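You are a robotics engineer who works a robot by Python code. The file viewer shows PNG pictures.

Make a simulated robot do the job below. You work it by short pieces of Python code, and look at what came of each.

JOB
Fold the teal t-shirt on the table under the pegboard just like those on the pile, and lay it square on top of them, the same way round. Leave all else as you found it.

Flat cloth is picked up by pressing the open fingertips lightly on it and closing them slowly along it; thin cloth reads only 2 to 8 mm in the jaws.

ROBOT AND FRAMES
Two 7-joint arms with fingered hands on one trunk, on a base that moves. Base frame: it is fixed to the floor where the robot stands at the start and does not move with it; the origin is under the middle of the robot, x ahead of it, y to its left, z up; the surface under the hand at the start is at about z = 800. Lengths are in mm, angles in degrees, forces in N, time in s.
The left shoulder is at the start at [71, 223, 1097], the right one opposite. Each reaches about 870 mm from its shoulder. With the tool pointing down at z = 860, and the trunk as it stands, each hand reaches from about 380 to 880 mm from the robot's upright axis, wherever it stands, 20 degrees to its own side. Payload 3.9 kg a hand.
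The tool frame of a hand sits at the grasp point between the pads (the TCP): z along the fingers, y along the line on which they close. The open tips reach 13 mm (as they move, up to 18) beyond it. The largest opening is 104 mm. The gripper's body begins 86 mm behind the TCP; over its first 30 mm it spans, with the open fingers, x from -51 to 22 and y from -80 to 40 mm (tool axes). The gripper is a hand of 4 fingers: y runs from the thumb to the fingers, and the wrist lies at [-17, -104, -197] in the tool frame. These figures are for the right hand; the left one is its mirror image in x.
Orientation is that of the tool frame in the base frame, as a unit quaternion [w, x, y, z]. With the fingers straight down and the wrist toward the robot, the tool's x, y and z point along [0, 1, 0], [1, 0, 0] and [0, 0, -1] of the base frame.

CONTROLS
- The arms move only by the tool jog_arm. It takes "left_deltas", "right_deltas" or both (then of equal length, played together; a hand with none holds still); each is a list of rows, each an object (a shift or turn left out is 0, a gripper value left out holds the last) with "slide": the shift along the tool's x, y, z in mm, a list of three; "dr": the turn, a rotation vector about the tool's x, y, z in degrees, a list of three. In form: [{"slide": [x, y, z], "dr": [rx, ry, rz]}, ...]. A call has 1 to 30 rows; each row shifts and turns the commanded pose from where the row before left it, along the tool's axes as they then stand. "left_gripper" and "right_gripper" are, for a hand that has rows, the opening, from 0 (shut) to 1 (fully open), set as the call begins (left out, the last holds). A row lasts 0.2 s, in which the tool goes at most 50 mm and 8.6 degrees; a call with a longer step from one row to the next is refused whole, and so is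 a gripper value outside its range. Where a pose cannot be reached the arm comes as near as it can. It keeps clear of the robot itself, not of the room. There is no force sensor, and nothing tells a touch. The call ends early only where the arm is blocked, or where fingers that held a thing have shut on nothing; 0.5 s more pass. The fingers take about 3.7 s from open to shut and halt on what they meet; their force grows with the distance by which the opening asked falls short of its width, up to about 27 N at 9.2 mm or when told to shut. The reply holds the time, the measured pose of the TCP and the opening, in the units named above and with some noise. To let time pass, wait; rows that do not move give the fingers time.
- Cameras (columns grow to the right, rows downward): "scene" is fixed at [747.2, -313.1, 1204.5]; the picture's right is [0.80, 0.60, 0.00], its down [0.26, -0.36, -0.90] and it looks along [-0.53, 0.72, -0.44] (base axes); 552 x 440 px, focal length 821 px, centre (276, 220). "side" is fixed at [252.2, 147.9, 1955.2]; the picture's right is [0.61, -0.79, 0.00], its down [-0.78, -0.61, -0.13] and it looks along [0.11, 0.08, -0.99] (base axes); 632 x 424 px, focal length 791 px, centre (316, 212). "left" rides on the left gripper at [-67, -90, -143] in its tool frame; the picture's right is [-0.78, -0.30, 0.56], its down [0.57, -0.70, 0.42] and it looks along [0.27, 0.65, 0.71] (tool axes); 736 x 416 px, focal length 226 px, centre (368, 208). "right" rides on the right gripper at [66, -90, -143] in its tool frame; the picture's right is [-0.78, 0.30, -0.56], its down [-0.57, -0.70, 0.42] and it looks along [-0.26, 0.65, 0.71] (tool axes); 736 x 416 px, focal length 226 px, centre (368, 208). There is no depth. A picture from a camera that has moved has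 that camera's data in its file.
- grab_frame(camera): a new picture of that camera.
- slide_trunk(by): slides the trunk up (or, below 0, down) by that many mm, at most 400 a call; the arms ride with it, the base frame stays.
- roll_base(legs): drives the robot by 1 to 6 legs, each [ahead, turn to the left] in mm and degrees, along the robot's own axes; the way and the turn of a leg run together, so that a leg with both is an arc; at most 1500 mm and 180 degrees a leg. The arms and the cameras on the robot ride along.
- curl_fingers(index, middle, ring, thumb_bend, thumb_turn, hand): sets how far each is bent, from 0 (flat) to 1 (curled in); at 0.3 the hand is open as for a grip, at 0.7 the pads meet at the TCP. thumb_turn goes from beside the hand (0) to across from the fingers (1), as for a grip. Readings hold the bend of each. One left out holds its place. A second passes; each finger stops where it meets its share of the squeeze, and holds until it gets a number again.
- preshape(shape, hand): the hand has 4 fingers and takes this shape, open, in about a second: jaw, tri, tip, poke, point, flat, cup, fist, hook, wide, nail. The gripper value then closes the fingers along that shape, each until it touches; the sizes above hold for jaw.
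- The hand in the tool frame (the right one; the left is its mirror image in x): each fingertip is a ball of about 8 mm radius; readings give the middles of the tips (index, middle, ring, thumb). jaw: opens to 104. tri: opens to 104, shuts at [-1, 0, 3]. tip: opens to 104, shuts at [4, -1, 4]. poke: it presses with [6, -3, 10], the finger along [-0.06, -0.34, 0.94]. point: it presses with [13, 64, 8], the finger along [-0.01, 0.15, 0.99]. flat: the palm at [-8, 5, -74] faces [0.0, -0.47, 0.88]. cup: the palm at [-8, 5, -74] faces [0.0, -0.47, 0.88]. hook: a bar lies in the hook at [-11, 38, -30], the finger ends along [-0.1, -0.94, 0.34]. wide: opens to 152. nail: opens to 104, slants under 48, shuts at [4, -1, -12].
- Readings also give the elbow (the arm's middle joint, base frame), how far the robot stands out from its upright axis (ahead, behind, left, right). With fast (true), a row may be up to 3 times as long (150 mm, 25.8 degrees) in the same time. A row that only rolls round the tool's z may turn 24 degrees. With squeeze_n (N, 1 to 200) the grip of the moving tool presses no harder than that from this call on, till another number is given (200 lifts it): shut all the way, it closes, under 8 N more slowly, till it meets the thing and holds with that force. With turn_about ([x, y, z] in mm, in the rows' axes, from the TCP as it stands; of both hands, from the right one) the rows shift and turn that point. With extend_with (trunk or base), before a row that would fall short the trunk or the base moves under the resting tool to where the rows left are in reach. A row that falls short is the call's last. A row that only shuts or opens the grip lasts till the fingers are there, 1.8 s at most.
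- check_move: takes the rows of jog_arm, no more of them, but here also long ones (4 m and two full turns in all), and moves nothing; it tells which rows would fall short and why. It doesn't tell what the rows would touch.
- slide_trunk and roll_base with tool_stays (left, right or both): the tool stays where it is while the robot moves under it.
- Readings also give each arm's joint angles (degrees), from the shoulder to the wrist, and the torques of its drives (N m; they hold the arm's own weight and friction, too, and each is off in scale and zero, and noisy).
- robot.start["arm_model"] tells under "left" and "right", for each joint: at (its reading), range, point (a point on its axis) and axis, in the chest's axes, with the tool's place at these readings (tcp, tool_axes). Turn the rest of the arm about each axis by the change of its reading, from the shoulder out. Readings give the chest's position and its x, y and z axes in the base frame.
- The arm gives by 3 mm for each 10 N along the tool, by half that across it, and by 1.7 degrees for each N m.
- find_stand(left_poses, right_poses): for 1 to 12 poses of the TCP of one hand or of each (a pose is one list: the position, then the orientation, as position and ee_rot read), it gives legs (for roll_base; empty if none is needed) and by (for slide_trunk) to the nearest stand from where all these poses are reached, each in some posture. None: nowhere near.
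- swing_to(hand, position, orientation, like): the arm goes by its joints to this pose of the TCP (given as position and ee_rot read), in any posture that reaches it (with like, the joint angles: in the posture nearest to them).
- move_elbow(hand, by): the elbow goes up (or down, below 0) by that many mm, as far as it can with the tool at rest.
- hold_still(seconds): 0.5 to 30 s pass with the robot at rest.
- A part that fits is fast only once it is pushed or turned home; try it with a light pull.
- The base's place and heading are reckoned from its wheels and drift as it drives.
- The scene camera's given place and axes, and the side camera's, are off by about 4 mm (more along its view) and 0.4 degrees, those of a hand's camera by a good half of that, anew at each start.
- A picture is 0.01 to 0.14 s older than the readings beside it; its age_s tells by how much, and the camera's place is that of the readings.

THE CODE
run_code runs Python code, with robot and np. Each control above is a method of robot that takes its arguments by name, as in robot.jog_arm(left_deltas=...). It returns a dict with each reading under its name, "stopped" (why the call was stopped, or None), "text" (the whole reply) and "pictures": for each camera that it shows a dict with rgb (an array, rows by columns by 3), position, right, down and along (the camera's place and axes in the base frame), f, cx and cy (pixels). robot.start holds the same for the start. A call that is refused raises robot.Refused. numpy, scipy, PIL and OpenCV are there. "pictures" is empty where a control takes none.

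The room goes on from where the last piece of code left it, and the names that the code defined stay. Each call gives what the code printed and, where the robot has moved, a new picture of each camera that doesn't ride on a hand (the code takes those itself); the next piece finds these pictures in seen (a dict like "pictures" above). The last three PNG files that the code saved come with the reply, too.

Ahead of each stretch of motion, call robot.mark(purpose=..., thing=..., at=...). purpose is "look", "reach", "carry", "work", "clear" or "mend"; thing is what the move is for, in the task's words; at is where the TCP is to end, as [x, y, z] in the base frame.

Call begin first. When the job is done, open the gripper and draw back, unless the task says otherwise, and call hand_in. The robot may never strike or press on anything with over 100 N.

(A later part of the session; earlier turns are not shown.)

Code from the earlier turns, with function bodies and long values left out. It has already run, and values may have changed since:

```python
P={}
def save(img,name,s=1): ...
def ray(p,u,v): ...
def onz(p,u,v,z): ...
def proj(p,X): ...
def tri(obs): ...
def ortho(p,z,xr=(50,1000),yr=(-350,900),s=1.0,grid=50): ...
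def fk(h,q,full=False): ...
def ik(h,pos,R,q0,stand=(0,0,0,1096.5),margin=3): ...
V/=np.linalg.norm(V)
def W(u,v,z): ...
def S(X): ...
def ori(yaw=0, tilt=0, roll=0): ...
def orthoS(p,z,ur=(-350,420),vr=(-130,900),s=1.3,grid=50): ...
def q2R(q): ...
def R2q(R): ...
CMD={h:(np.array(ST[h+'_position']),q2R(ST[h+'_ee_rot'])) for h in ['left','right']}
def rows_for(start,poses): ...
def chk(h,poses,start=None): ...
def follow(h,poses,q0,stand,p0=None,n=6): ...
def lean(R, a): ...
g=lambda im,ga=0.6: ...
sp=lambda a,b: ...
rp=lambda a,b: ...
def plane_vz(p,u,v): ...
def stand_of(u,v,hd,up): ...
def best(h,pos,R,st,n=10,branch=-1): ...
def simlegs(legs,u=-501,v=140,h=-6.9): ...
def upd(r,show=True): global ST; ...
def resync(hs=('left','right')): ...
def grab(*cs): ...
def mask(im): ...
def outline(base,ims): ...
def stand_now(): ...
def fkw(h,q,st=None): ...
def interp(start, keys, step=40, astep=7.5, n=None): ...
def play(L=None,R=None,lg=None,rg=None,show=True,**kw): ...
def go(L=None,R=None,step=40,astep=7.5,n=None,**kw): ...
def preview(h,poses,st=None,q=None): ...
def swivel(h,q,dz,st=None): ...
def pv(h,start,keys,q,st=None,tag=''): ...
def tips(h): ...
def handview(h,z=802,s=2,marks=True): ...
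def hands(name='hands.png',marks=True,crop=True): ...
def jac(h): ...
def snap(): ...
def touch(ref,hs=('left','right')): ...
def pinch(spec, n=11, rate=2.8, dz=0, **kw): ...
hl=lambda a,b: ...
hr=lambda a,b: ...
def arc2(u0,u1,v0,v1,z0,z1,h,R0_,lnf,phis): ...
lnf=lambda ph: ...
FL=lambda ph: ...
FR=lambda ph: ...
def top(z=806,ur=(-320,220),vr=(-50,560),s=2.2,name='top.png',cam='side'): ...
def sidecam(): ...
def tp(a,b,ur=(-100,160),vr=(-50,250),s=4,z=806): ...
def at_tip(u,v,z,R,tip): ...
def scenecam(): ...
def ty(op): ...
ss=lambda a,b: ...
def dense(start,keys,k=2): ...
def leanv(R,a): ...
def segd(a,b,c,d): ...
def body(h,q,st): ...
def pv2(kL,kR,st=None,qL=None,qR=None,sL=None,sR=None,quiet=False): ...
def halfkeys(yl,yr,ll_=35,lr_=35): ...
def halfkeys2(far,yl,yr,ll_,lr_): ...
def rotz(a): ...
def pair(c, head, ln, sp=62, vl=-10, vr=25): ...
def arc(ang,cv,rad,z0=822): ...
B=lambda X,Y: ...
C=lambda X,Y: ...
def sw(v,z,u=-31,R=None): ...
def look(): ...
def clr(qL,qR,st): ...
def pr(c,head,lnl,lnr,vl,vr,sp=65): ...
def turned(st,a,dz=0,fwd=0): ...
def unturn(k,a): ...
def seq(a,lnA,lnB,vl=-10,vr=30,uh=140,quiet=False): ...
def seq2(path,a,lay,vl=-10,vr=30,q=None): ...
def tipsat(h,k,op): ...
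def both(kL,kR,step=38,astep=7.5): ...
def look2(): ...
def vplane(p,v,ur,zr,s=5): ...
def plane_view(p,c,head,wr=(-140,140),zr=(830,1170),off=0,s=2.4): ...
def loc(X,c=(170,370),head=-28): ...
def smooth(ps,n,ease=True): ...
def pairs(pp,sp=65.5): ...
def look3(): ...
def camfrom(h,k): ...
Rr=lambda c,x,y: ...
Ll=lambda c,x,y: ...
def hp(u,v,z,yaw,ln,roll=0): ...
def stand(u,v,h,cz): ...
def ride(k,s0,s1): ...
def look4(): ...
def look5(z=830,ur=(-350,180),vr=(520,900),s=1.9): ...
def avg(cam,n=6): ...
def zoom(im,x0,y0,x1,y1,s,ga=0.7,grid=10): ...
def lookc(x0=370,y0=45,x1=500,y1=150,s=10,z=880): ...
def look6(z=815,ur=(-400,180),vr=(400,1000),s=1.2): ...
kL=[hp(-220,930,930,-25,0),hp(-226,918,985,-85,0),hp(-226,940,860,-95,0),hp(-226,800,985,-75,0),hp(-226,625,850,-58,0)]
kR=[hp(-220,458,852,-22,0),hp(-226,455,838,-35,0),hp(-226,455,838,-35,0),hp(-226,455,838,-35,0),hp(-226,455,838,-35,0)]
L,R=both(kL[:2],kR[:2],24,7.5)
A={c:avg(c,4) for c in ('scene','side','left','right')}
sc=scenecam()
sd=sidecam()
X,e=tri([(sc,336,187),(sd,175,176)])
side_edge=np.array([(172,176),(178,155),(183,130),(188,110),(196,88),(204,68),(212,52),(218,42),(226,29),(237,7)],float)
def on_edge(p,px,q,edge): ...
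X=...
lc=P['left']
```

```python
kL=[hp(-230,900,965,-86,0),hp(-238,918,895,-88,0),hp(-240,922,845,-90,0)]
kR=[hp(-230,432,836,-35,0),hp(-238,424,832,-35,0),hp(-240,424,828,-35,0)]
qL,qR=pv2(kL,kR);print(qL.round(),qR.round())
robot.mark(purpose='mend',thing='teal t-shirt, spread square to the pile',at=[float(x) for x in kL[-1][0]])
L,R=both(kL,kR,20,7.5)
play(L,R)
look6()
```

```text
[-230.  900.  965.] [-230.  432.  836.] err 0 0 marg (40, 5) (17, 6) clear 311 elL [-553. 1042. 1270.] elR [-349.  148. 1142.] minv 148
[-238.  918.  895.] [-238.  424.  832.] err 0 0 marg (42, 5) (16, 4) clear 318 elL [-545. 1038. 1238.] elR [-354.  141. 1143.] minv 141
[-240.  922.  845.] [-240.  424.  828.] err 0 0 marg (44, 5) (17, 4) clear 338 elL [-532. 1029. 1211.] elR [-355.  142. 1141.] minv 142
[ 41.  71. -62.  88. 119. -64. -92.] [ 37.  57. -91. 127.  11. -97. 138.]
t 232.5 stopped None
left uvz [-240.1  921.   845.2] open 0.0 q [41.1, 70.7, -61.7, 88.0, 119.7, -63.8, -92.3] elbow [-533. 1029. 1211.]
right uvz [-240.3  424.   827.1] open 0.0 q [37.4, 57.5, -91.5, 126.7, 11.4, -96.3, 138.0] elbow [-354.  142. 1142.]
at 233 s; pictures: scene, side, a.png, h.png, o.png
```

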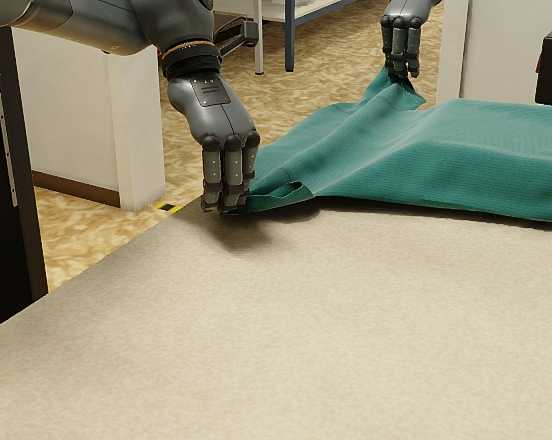

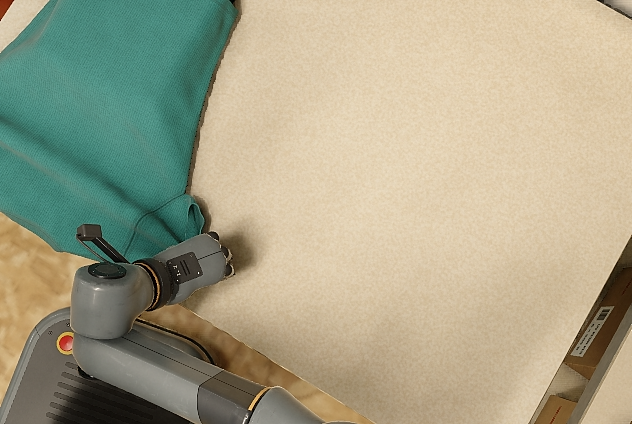

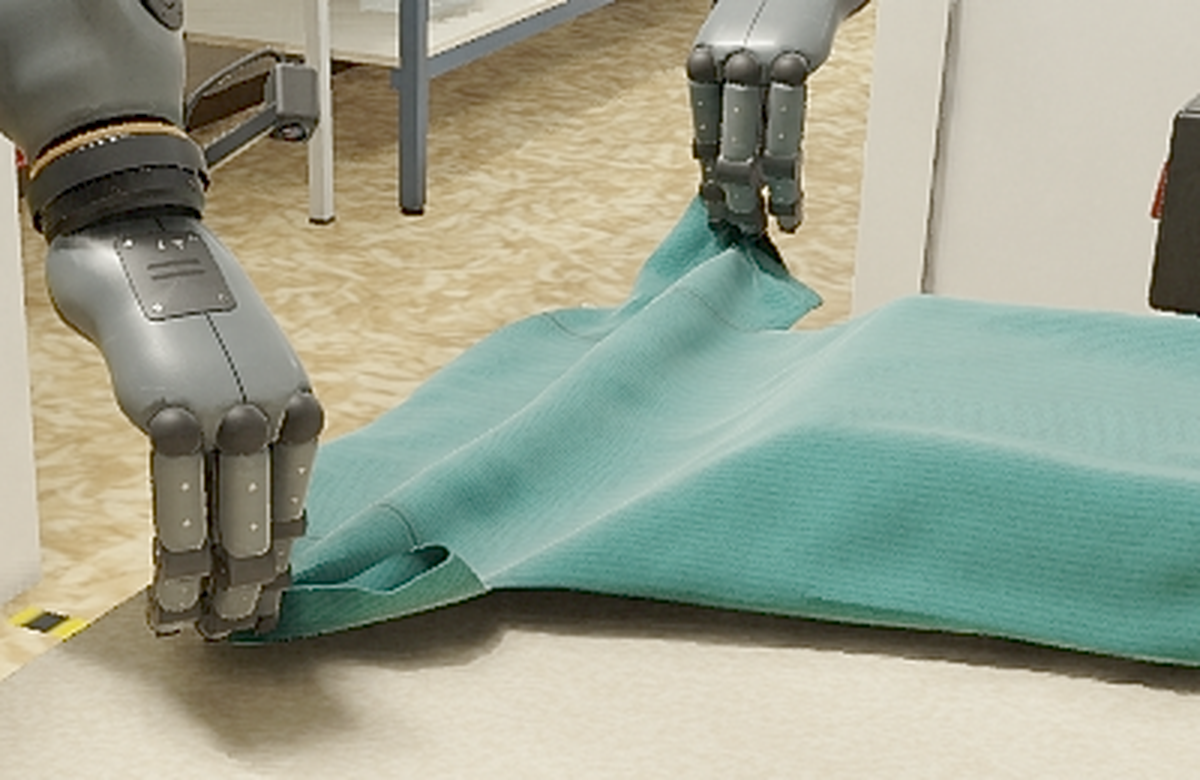

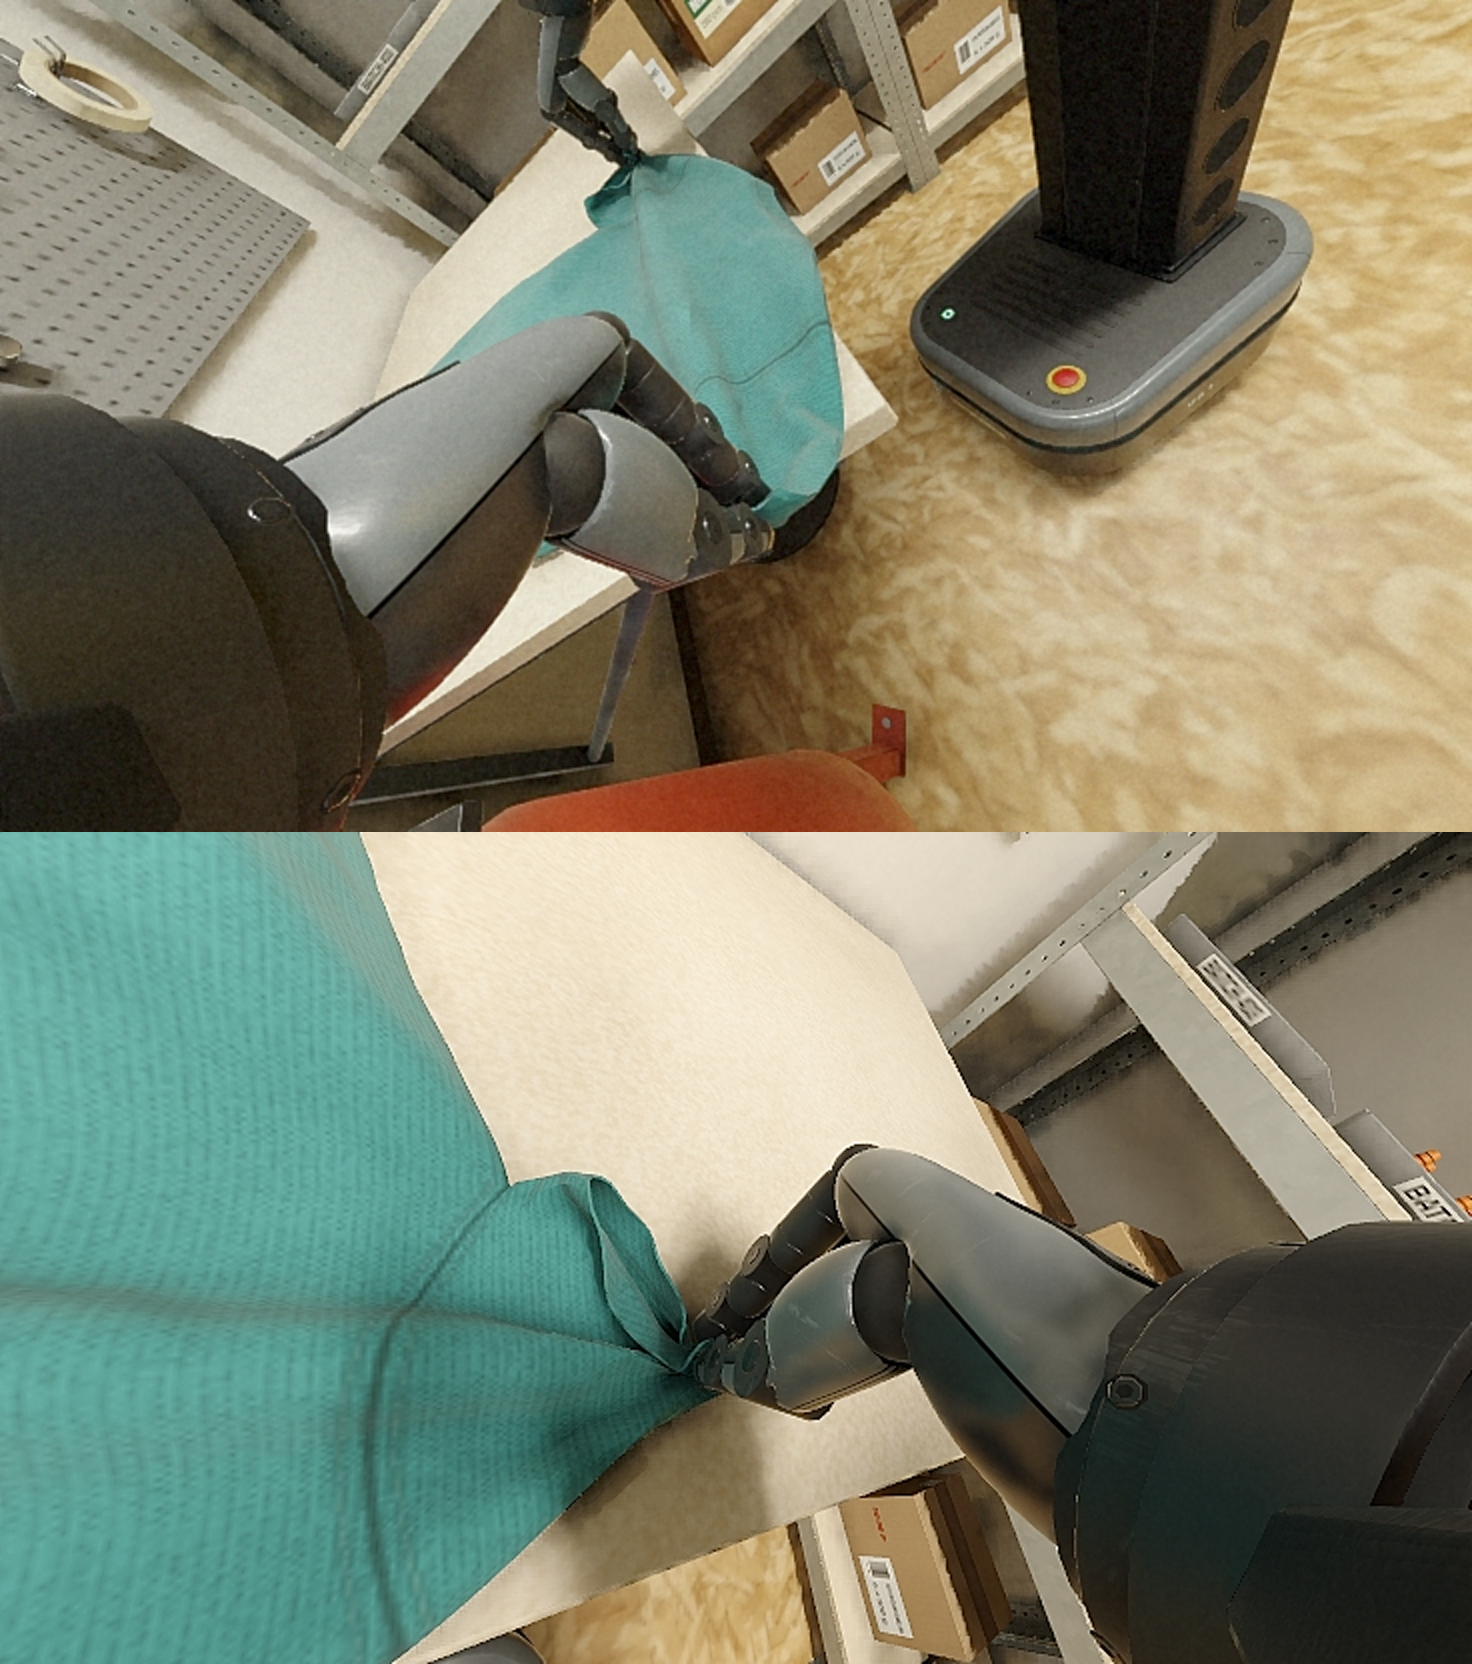

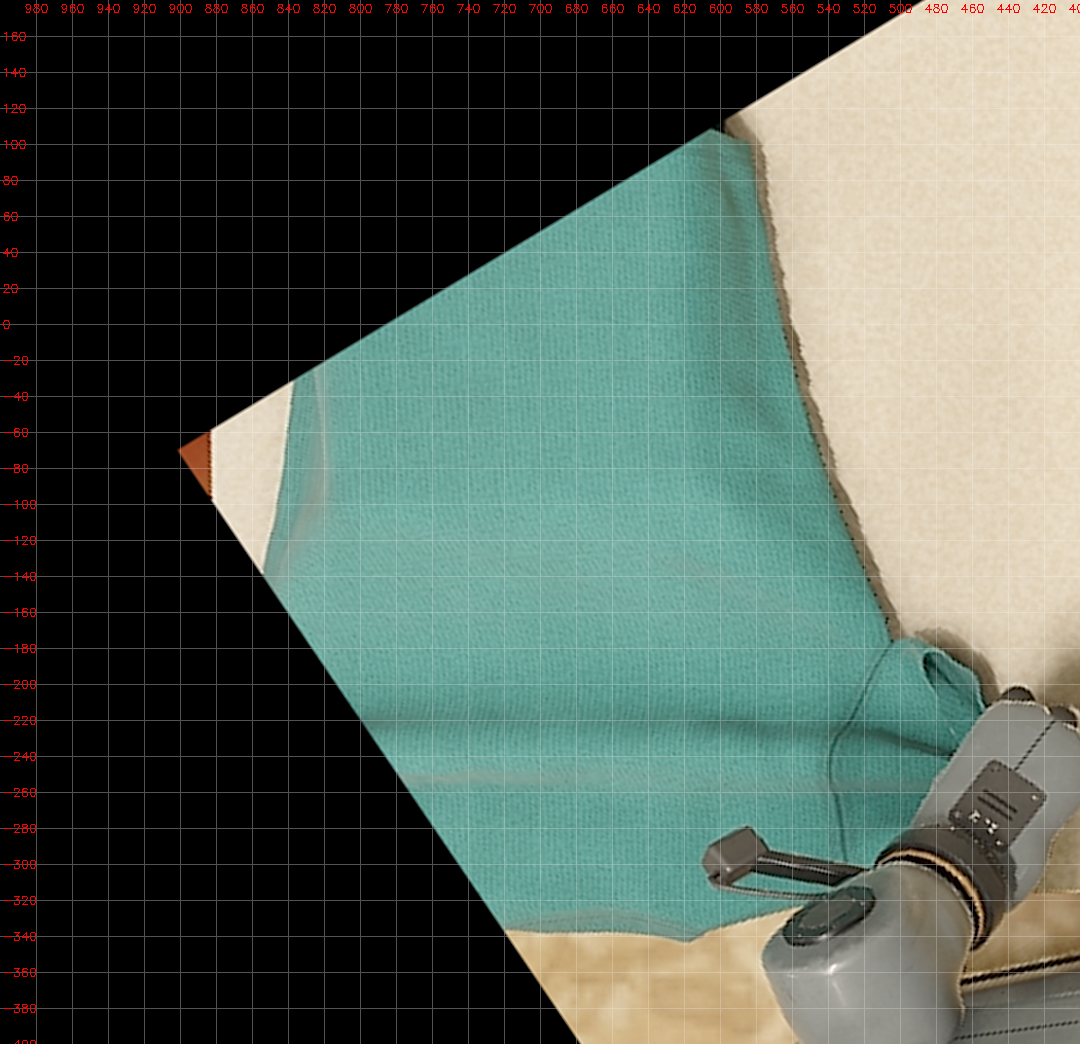

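```python
def ht(u,v,z,yaw,tilt=0,ln=0,roll=0):return (W(u,v,z),lean(ori(yaw,tilt,roll),ln))
kL=[ht(-238,946,858,-90),ht(-238,938,890,-88),ht(-239,900,925,-84),ht(-240,835,958,-78)]
kR=[hp(-241,448,828,-32,0),hp(-241,450,826,-28,0),hp(-241,450,824,-22,0),hp(-241,450,824,-15,0)]
kL2=[ht(-241,765,960,-72,-5),ht(-242,692,925,-65,-10),ht(-242,650,875,-60,-15),ht(-242,634,842,-58,-15)]
qL,qR=pv2(kL+kL2,kR+[kR[-1]]*4);print(qL.round(),qR.round())
robot.mark(purpose='work',thing='left side of the teal t-shirt',at=[float(x) for x in kL2[-1][0]])
L,R=both(kL,kR,20,7.5)
play(L,R)
look6()
```

```text
[-238.  946.  858.] [-241.  448.  828.] err 0 0 marg (42, 5) (17, 6) clear 344 elL [-533. 1030. 1217.] elR [-346.  158. 1134.] minv 158
[-238.  938.  890.] [-241.  450.  826.] err 0 0 marg (41, 5) (18, 4) clear 336 elL [-544. 1037. 1236.] elR [-345.  155. 1138.] minv 155
[-239.  900.  925.] [-241.  450.  824.] err 0 0 marg (41, 4) (17, 4) clear 306 elL [-556. 1043. 1257.] elR [-345.  149. 1146.] minv 149
[-240.  835.  958.] [-241.  450.  824.] err 0 0 marg (28, 4) (17, 4) clear 258 elL [-560. 1044. 1273.] elR [-346.  141. 1157.] minv 141
[-241.  765.  960.] [-241.  450.  824.] err 0 0 marg (18, 4) (17, 4) clear 189 elL [-536. 1038. 1263.] elR [-346.  141. 1157.] minv 141
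[-242.  692.  925.] [-241.  450.  824.] err 0 0 marg (17, 4) (17, 4) clear 115 elL [-490. 1013. 1216.] elR [-346.  141. 1157.] minv 141
[-242.  650.  875.] [-241.  450.  824.] err 0 0 marg (24, 4) (17, 4) clear 83 elL [-457.  977. 1171.] elR [-346.  141. 1157.] minv 141
[-242.  634.  842.] [-241.  450.  824.] err 0 0 marg (29, 4) (17, 4) clear 71 elL [-454.  961. 1148.] elR [-346.  141. 1157.] minv 141
[ 48.  47. -80. 115.  51. -55.  13.] [ 41.  59. -98. 127.   3. -85. 126.]
t 235.6 stopped None
left uvz [-239.9  834.9  958.7] open 0.0 q [46.8, 83.7, -59.4, 115.8, 116.4, -52.9, -60.1] elbow [-561. 1044. 1273.]
right uvz [-240.7  450.9  822.7] open 0.0 q [41.0, 59.2, -97.7, 126.7, 2.9, -84.8, 126.5] elbow [-347.  140. 1156.]
at 236 s; pictures: scene, side, a.png, h.png, o.png
```

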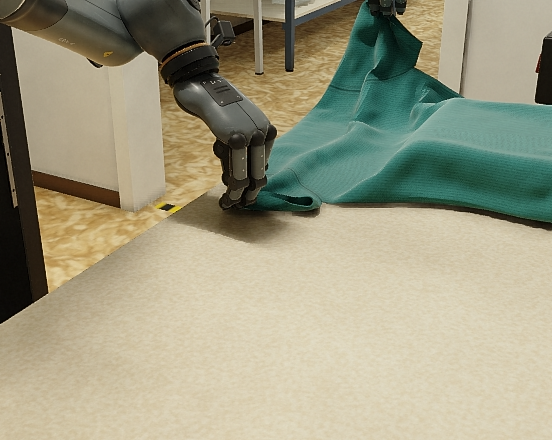

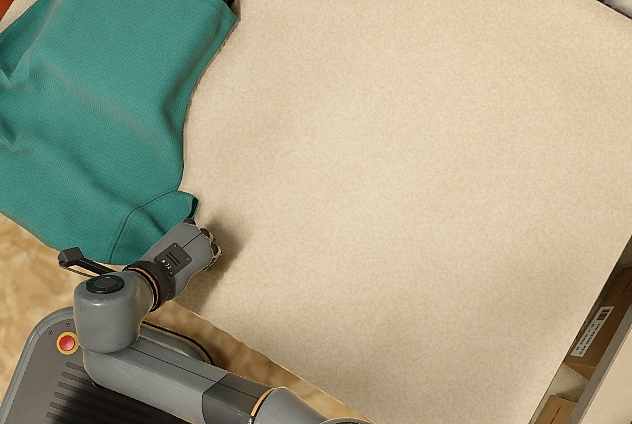

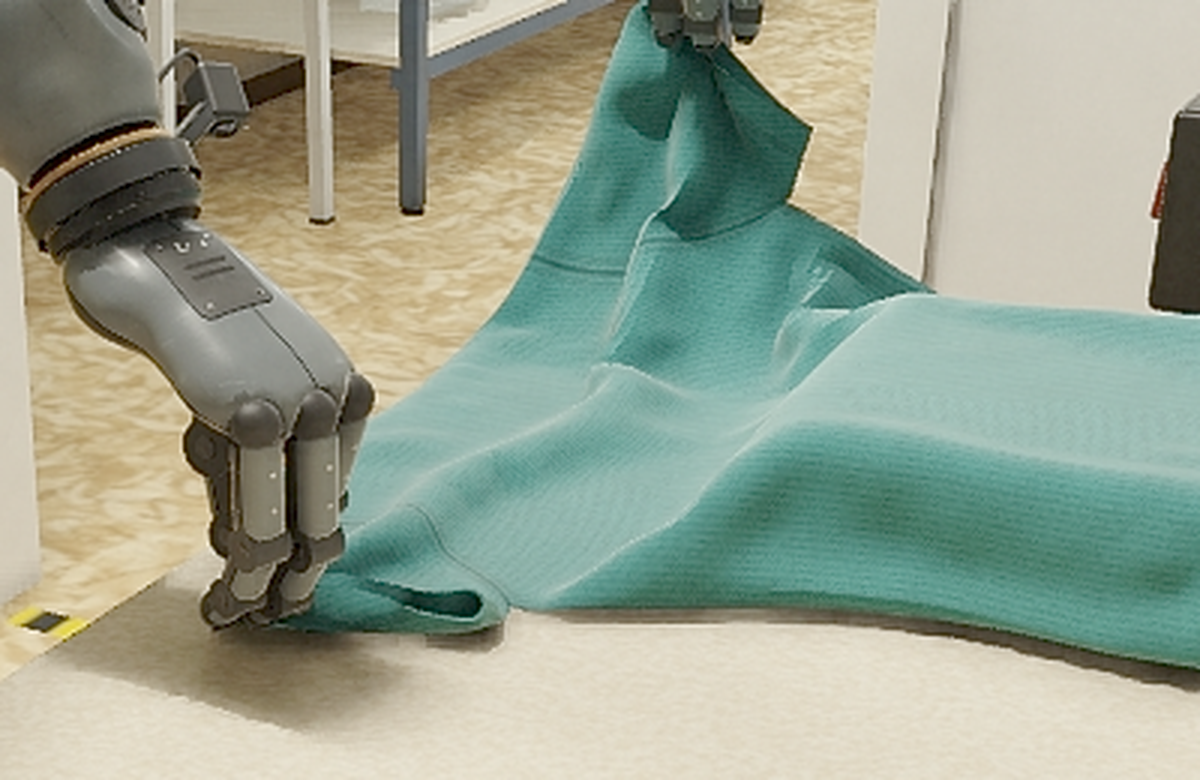

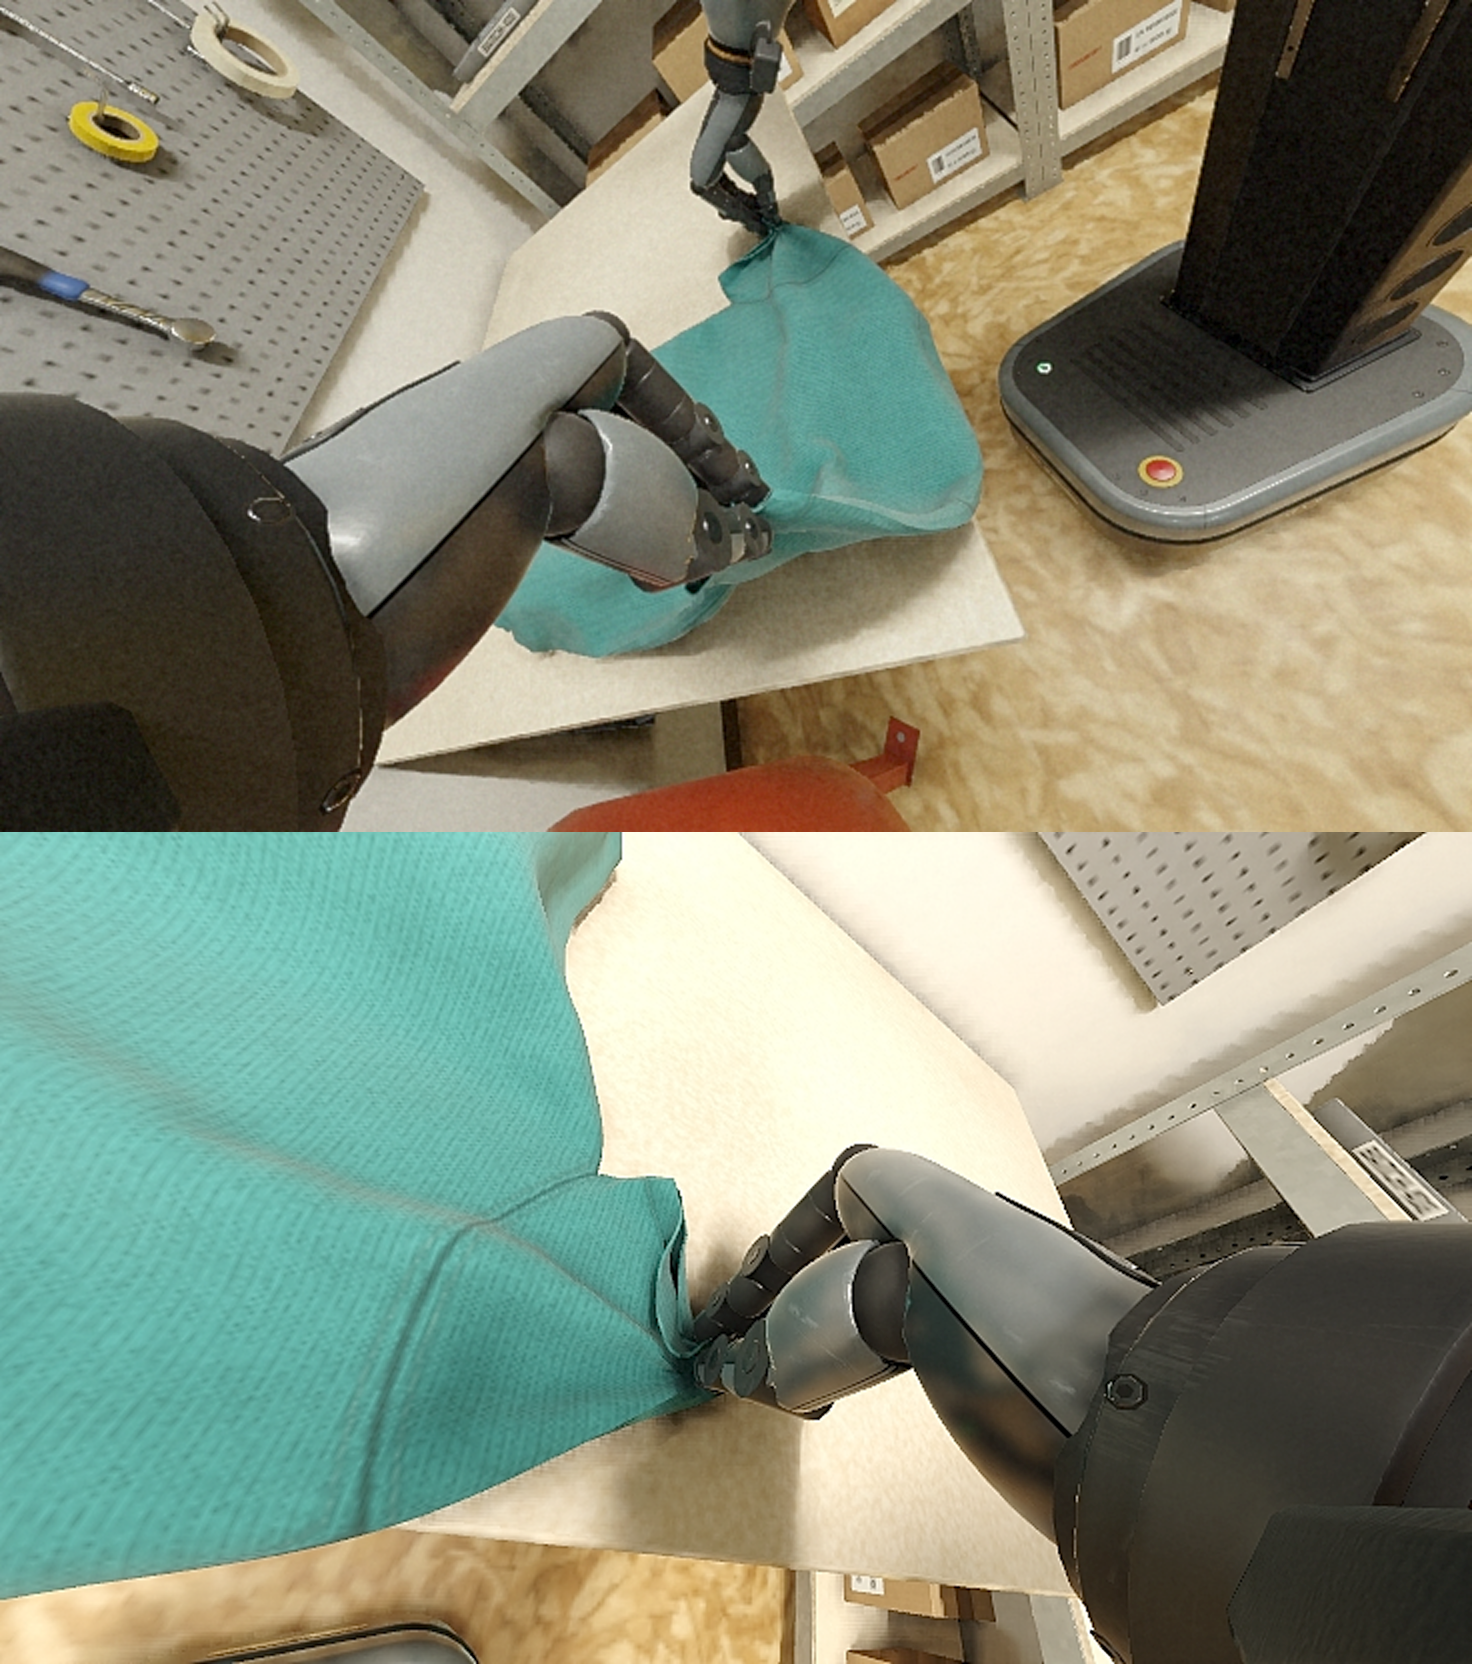

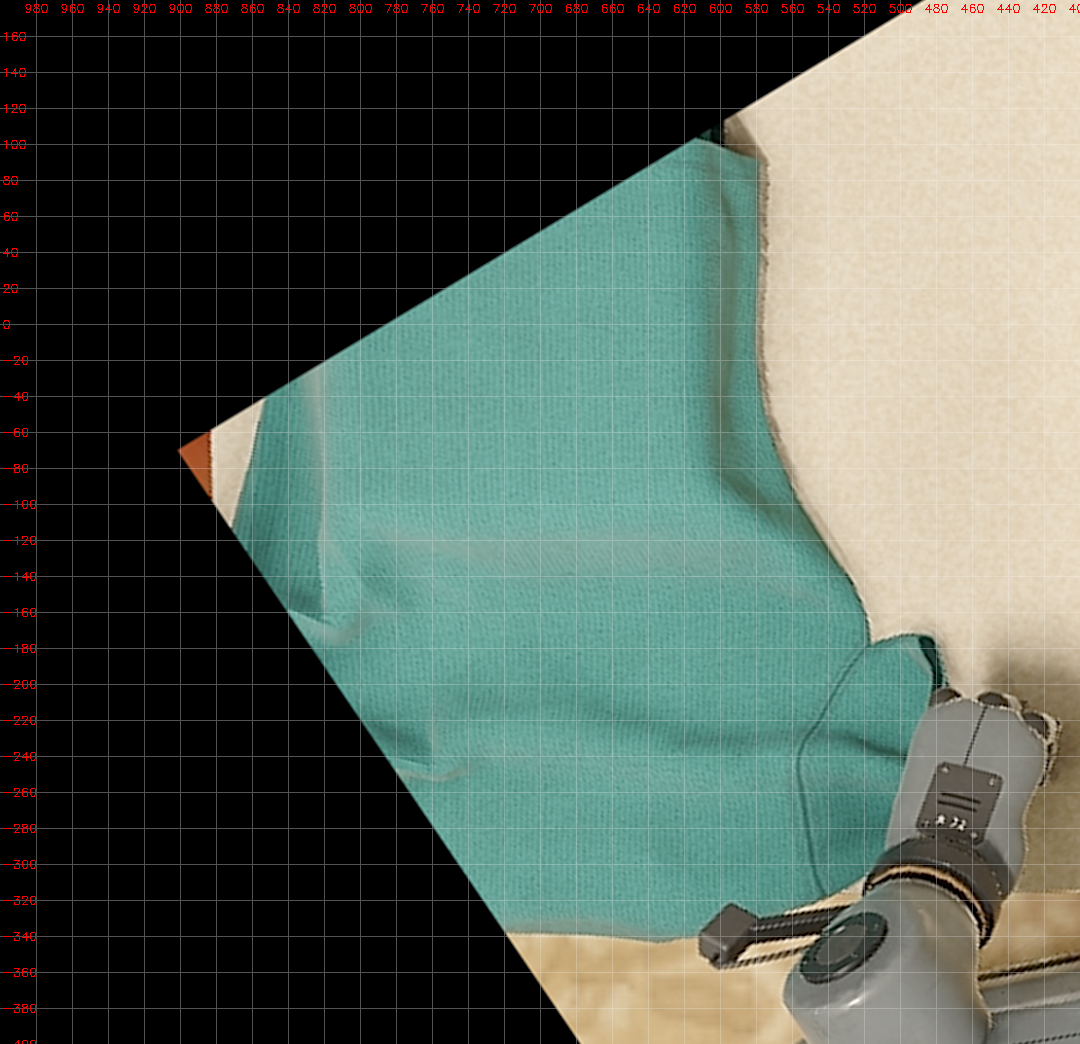

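```python
kL2=[ht(-241,765,958,-72,-5),ht(-243,692,922,-65,-10),ht(-245,648,875,-60,-15),ht(-246,630,842,-58,-15)]
play(interp(CMD['left'],kL2,22,7.5))
look6()
```

```text
t 238.7 stopped None
left uvz [-246.4  628.6  843.2] open 0.0 q [48.8, 47.3, -80.9, 115.3, 50.3, -54.6, 13.9] elbow [-451.  960. 1152.]
right uvz [-241.8  450.2  822.9] open 0.0 q [40.8, 59.1, -97.8, 126.5, 2.7, -84.8, 126.6] elbow [-348.  140. 1156.]
at 239 s; pictures: scene, side, a.png, h.png, o.png
```

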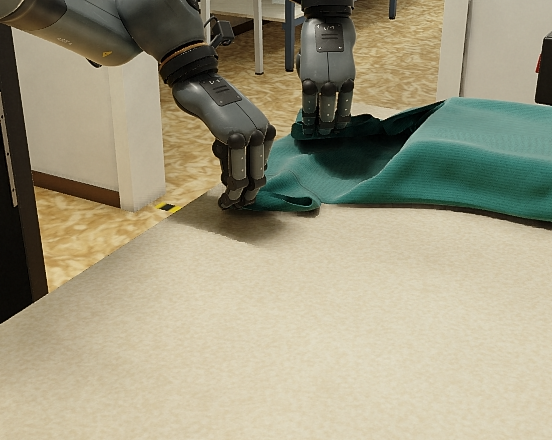

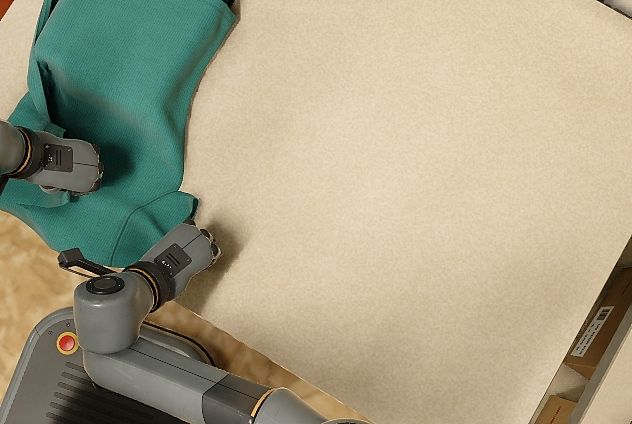

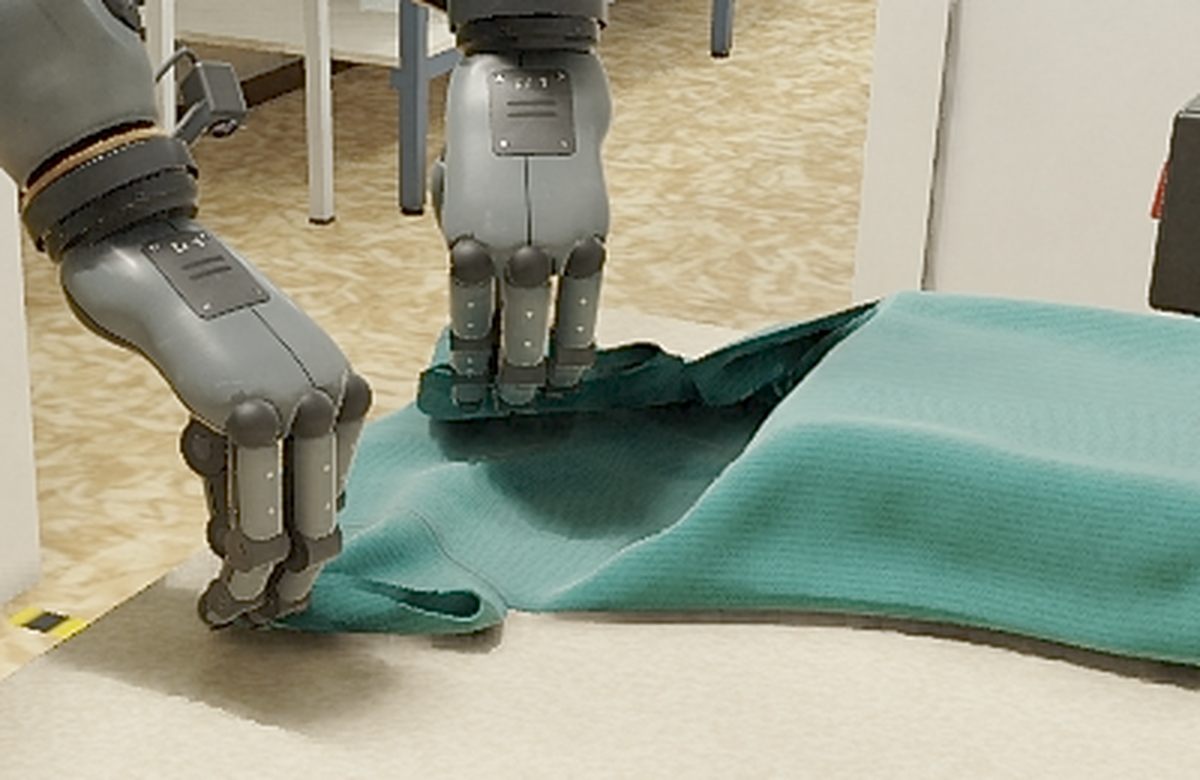

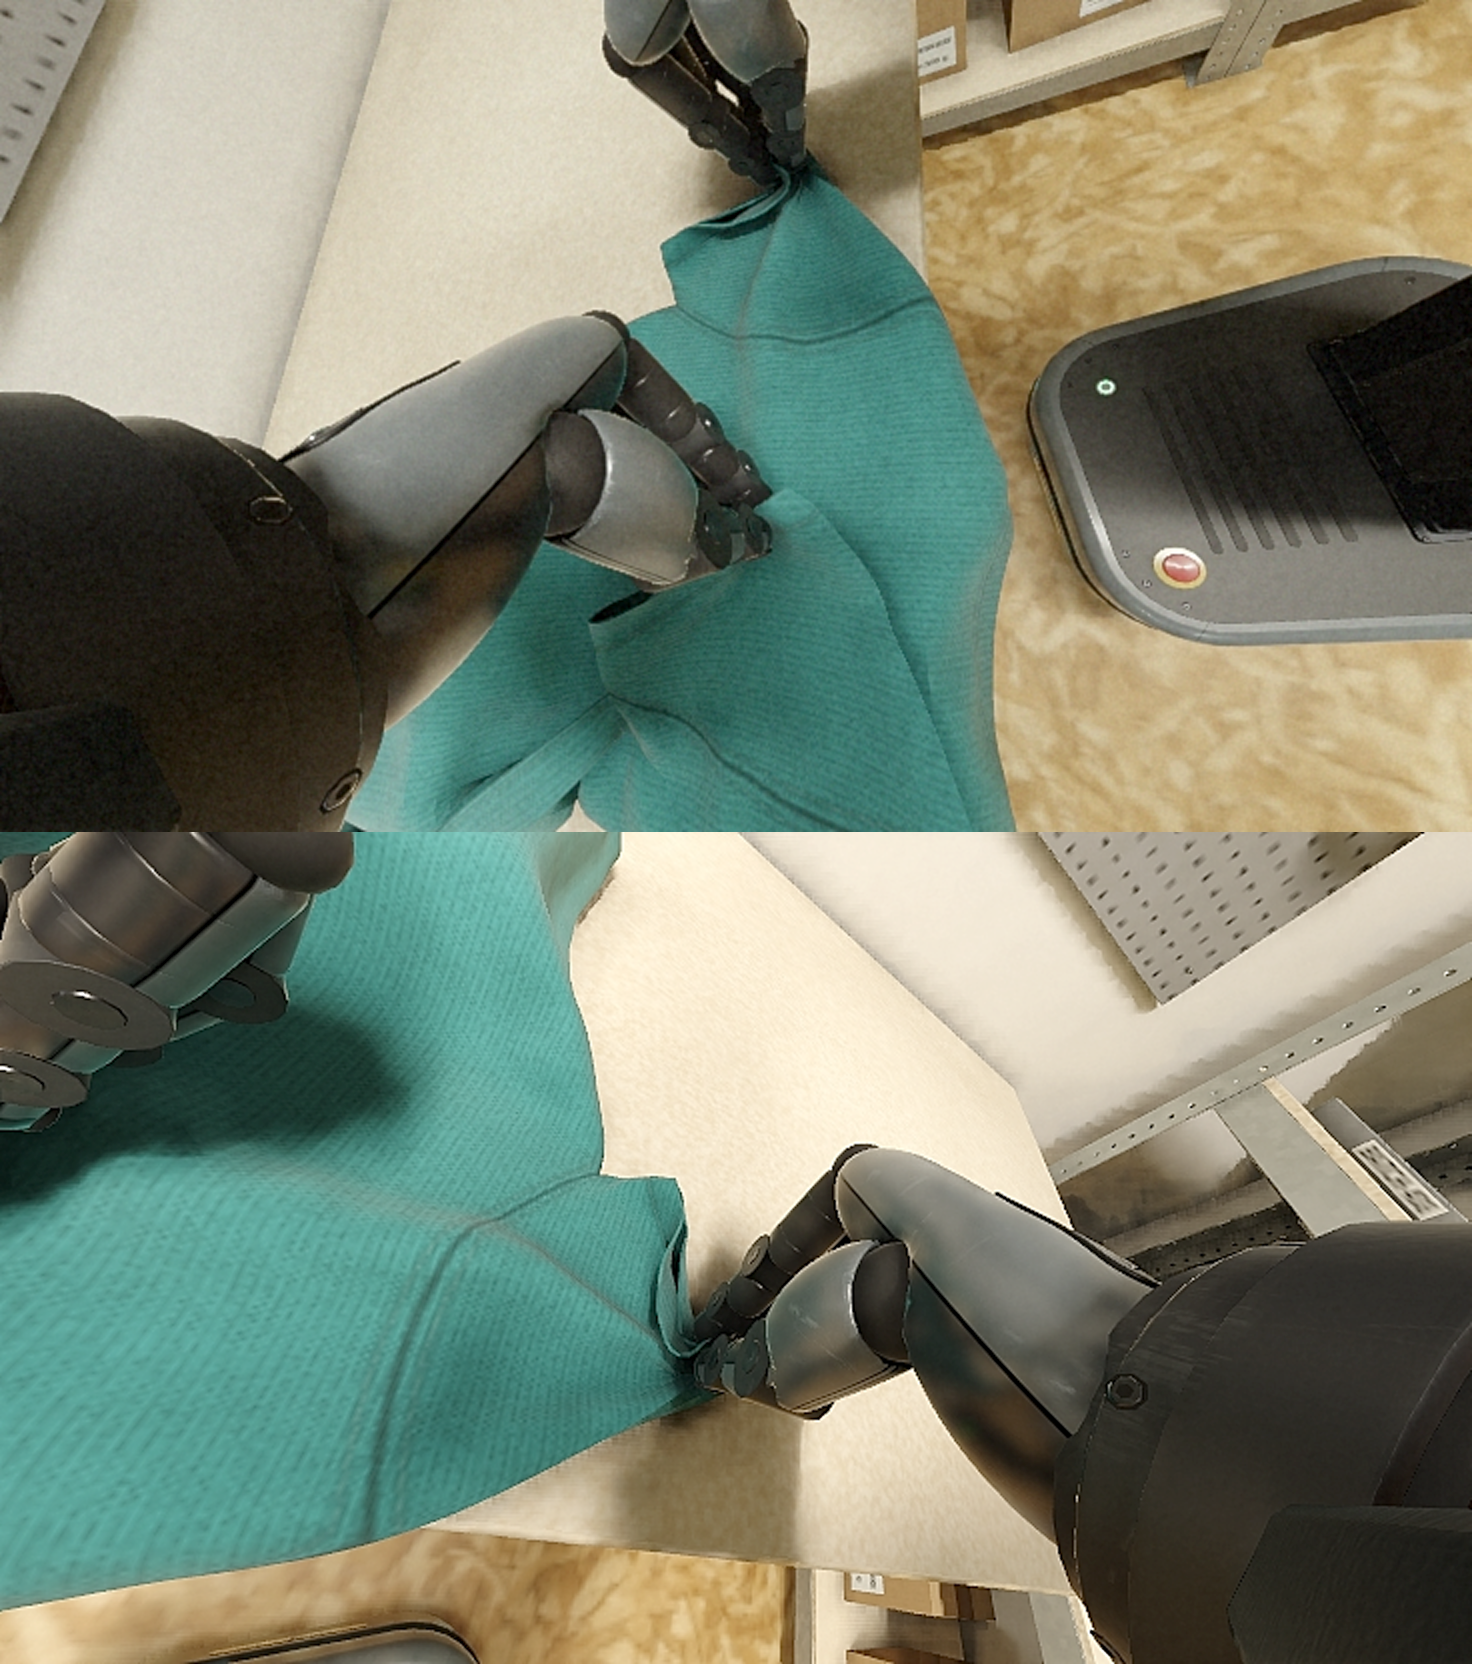

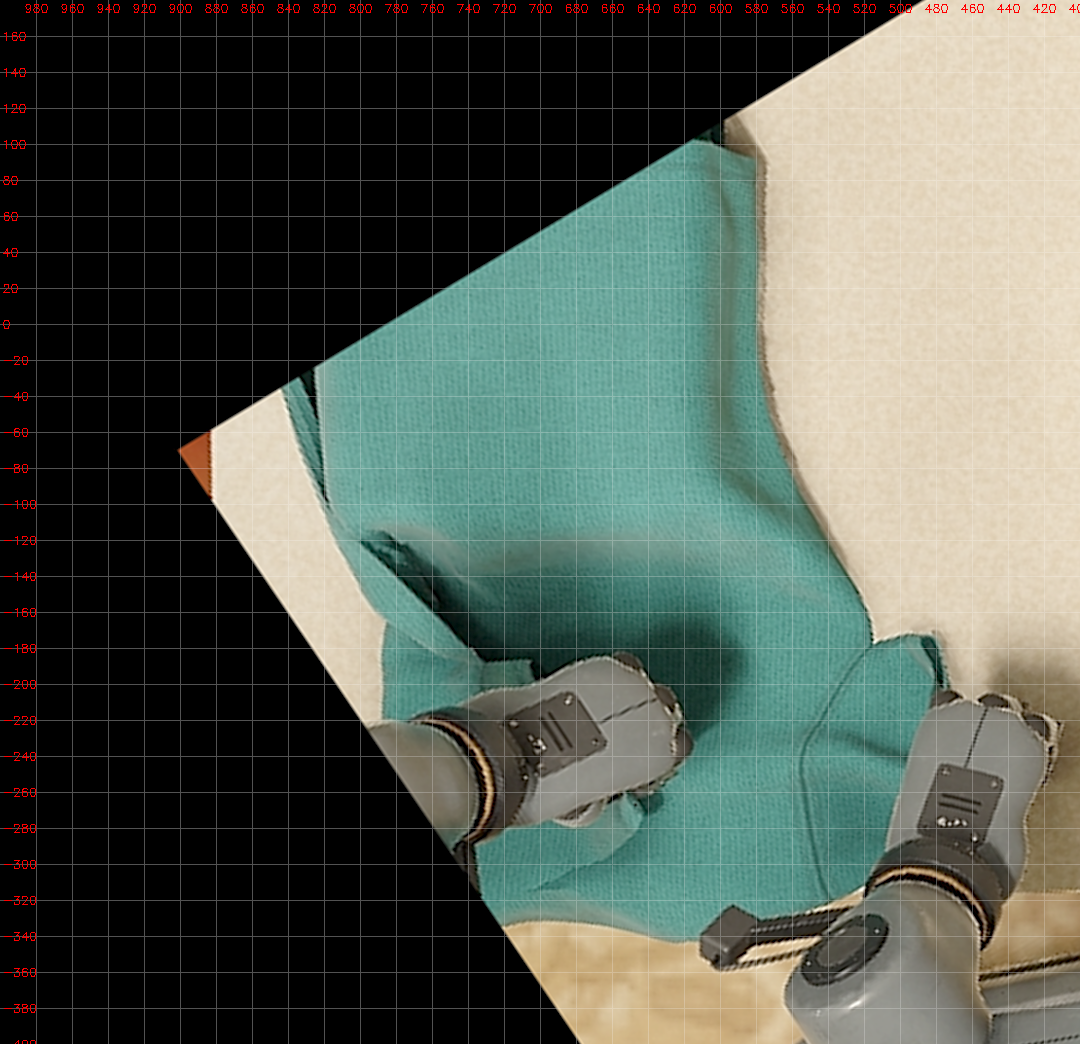

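```python
p,Rm=CMD['left']
robot.mark(purpose='clear',thing='left sleeve of the teal t-shirt',at=[float(x) for x in W(-170,850,1000)])
ks=[(p+np.array([0,0,-6])+V*2,Rm),(p+np.array([0,0,-9])+V*3,Rm)]
play(ks,show=False)
p,Rm=CMD['left'];y=Rm[:,1].copy();y[2]=0;y/=np.linalg.norm(y)
ks=[(p+y*d+np.array([0,0,z]),Rm) for d,z in((1,0),(4,1),(8,3),(11,6),(13,14),(14,30),(10,55))]
play(ks,lg=0.3,show=False)
kL=[ht(-225,690,940,-48,-8),ht(-175,790,985,-30,0),hp(-140,870,1000,-22,5)]
kR=[hp(-243,452,835,-17,0),hp(-243,465,870,-22,0),hp(-243,505,925,-30,0)]
kR2=[ht(-243,580,955,-40,0),ht(-243,650,940,-48,5),ht(-243,697,895,-55,10),ht(-243,716,850,-58,12)]
qL,qR=pv2(kL+[kL[-1]]*4,kR+kR2);print(qL.round(),qR.round())
```

```text
[-225.  690.  940.] [-243.  452.  835.] err 0 0 marg (15, 4) (15, 4) clear 82 elL [-496. 1014. 1212.] elR [-345.  141. 1156.] minv 140
[-175.  790.  985.] [-243.  465.  870.] err 0 0 marg (17, 4) (11, 4) clear 147 elL [-549. 1040. 1253.] elR [-337.  152. 1155.] minv 144
[-140.  870. 1000.] [-243.  505.  925.] err 0 0 marg (25, 4) (3, 6) clear 207 elL [-569. 1046. 1270.] elR [-313.  195. 1144.] minv 164
[-140.  870. 1000.] [-243.  580.  955.] err 0 0 marg (25, 4) (3, 6) clear 123 elL [-569. 1046. 1270.] elR [-249.  300. 1223.] minv 232
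[-140.  870. 1000.] [-243.  650.  940.] err 0 0 marg (25, 4) (3, 6) clear 58 elL [-569. 1046. 1270.] elR [-254.  404. 1236.] minv 336
[-140.  870. 1000.] [-243.  697.  895.] err 0 0 marg (25, 4) (3, 6) clear 35 elL [-569. 1046. 1270.] elR [-294.  477. 1206.] minv 441
[-140.  870. 1000.] [-243.  716.  850.] err 0 0 marg (25, 4) (6, 6) clear 46 elL [-569. 1046. 1270.] elR [-334.  513. 1177.] minv 494
[ 44.  84. -60. 119.  66. -33.  22.] [  77.  -13. -104.   63.   69. -109.  166.]
at 242 s; pictures: scene, side
```

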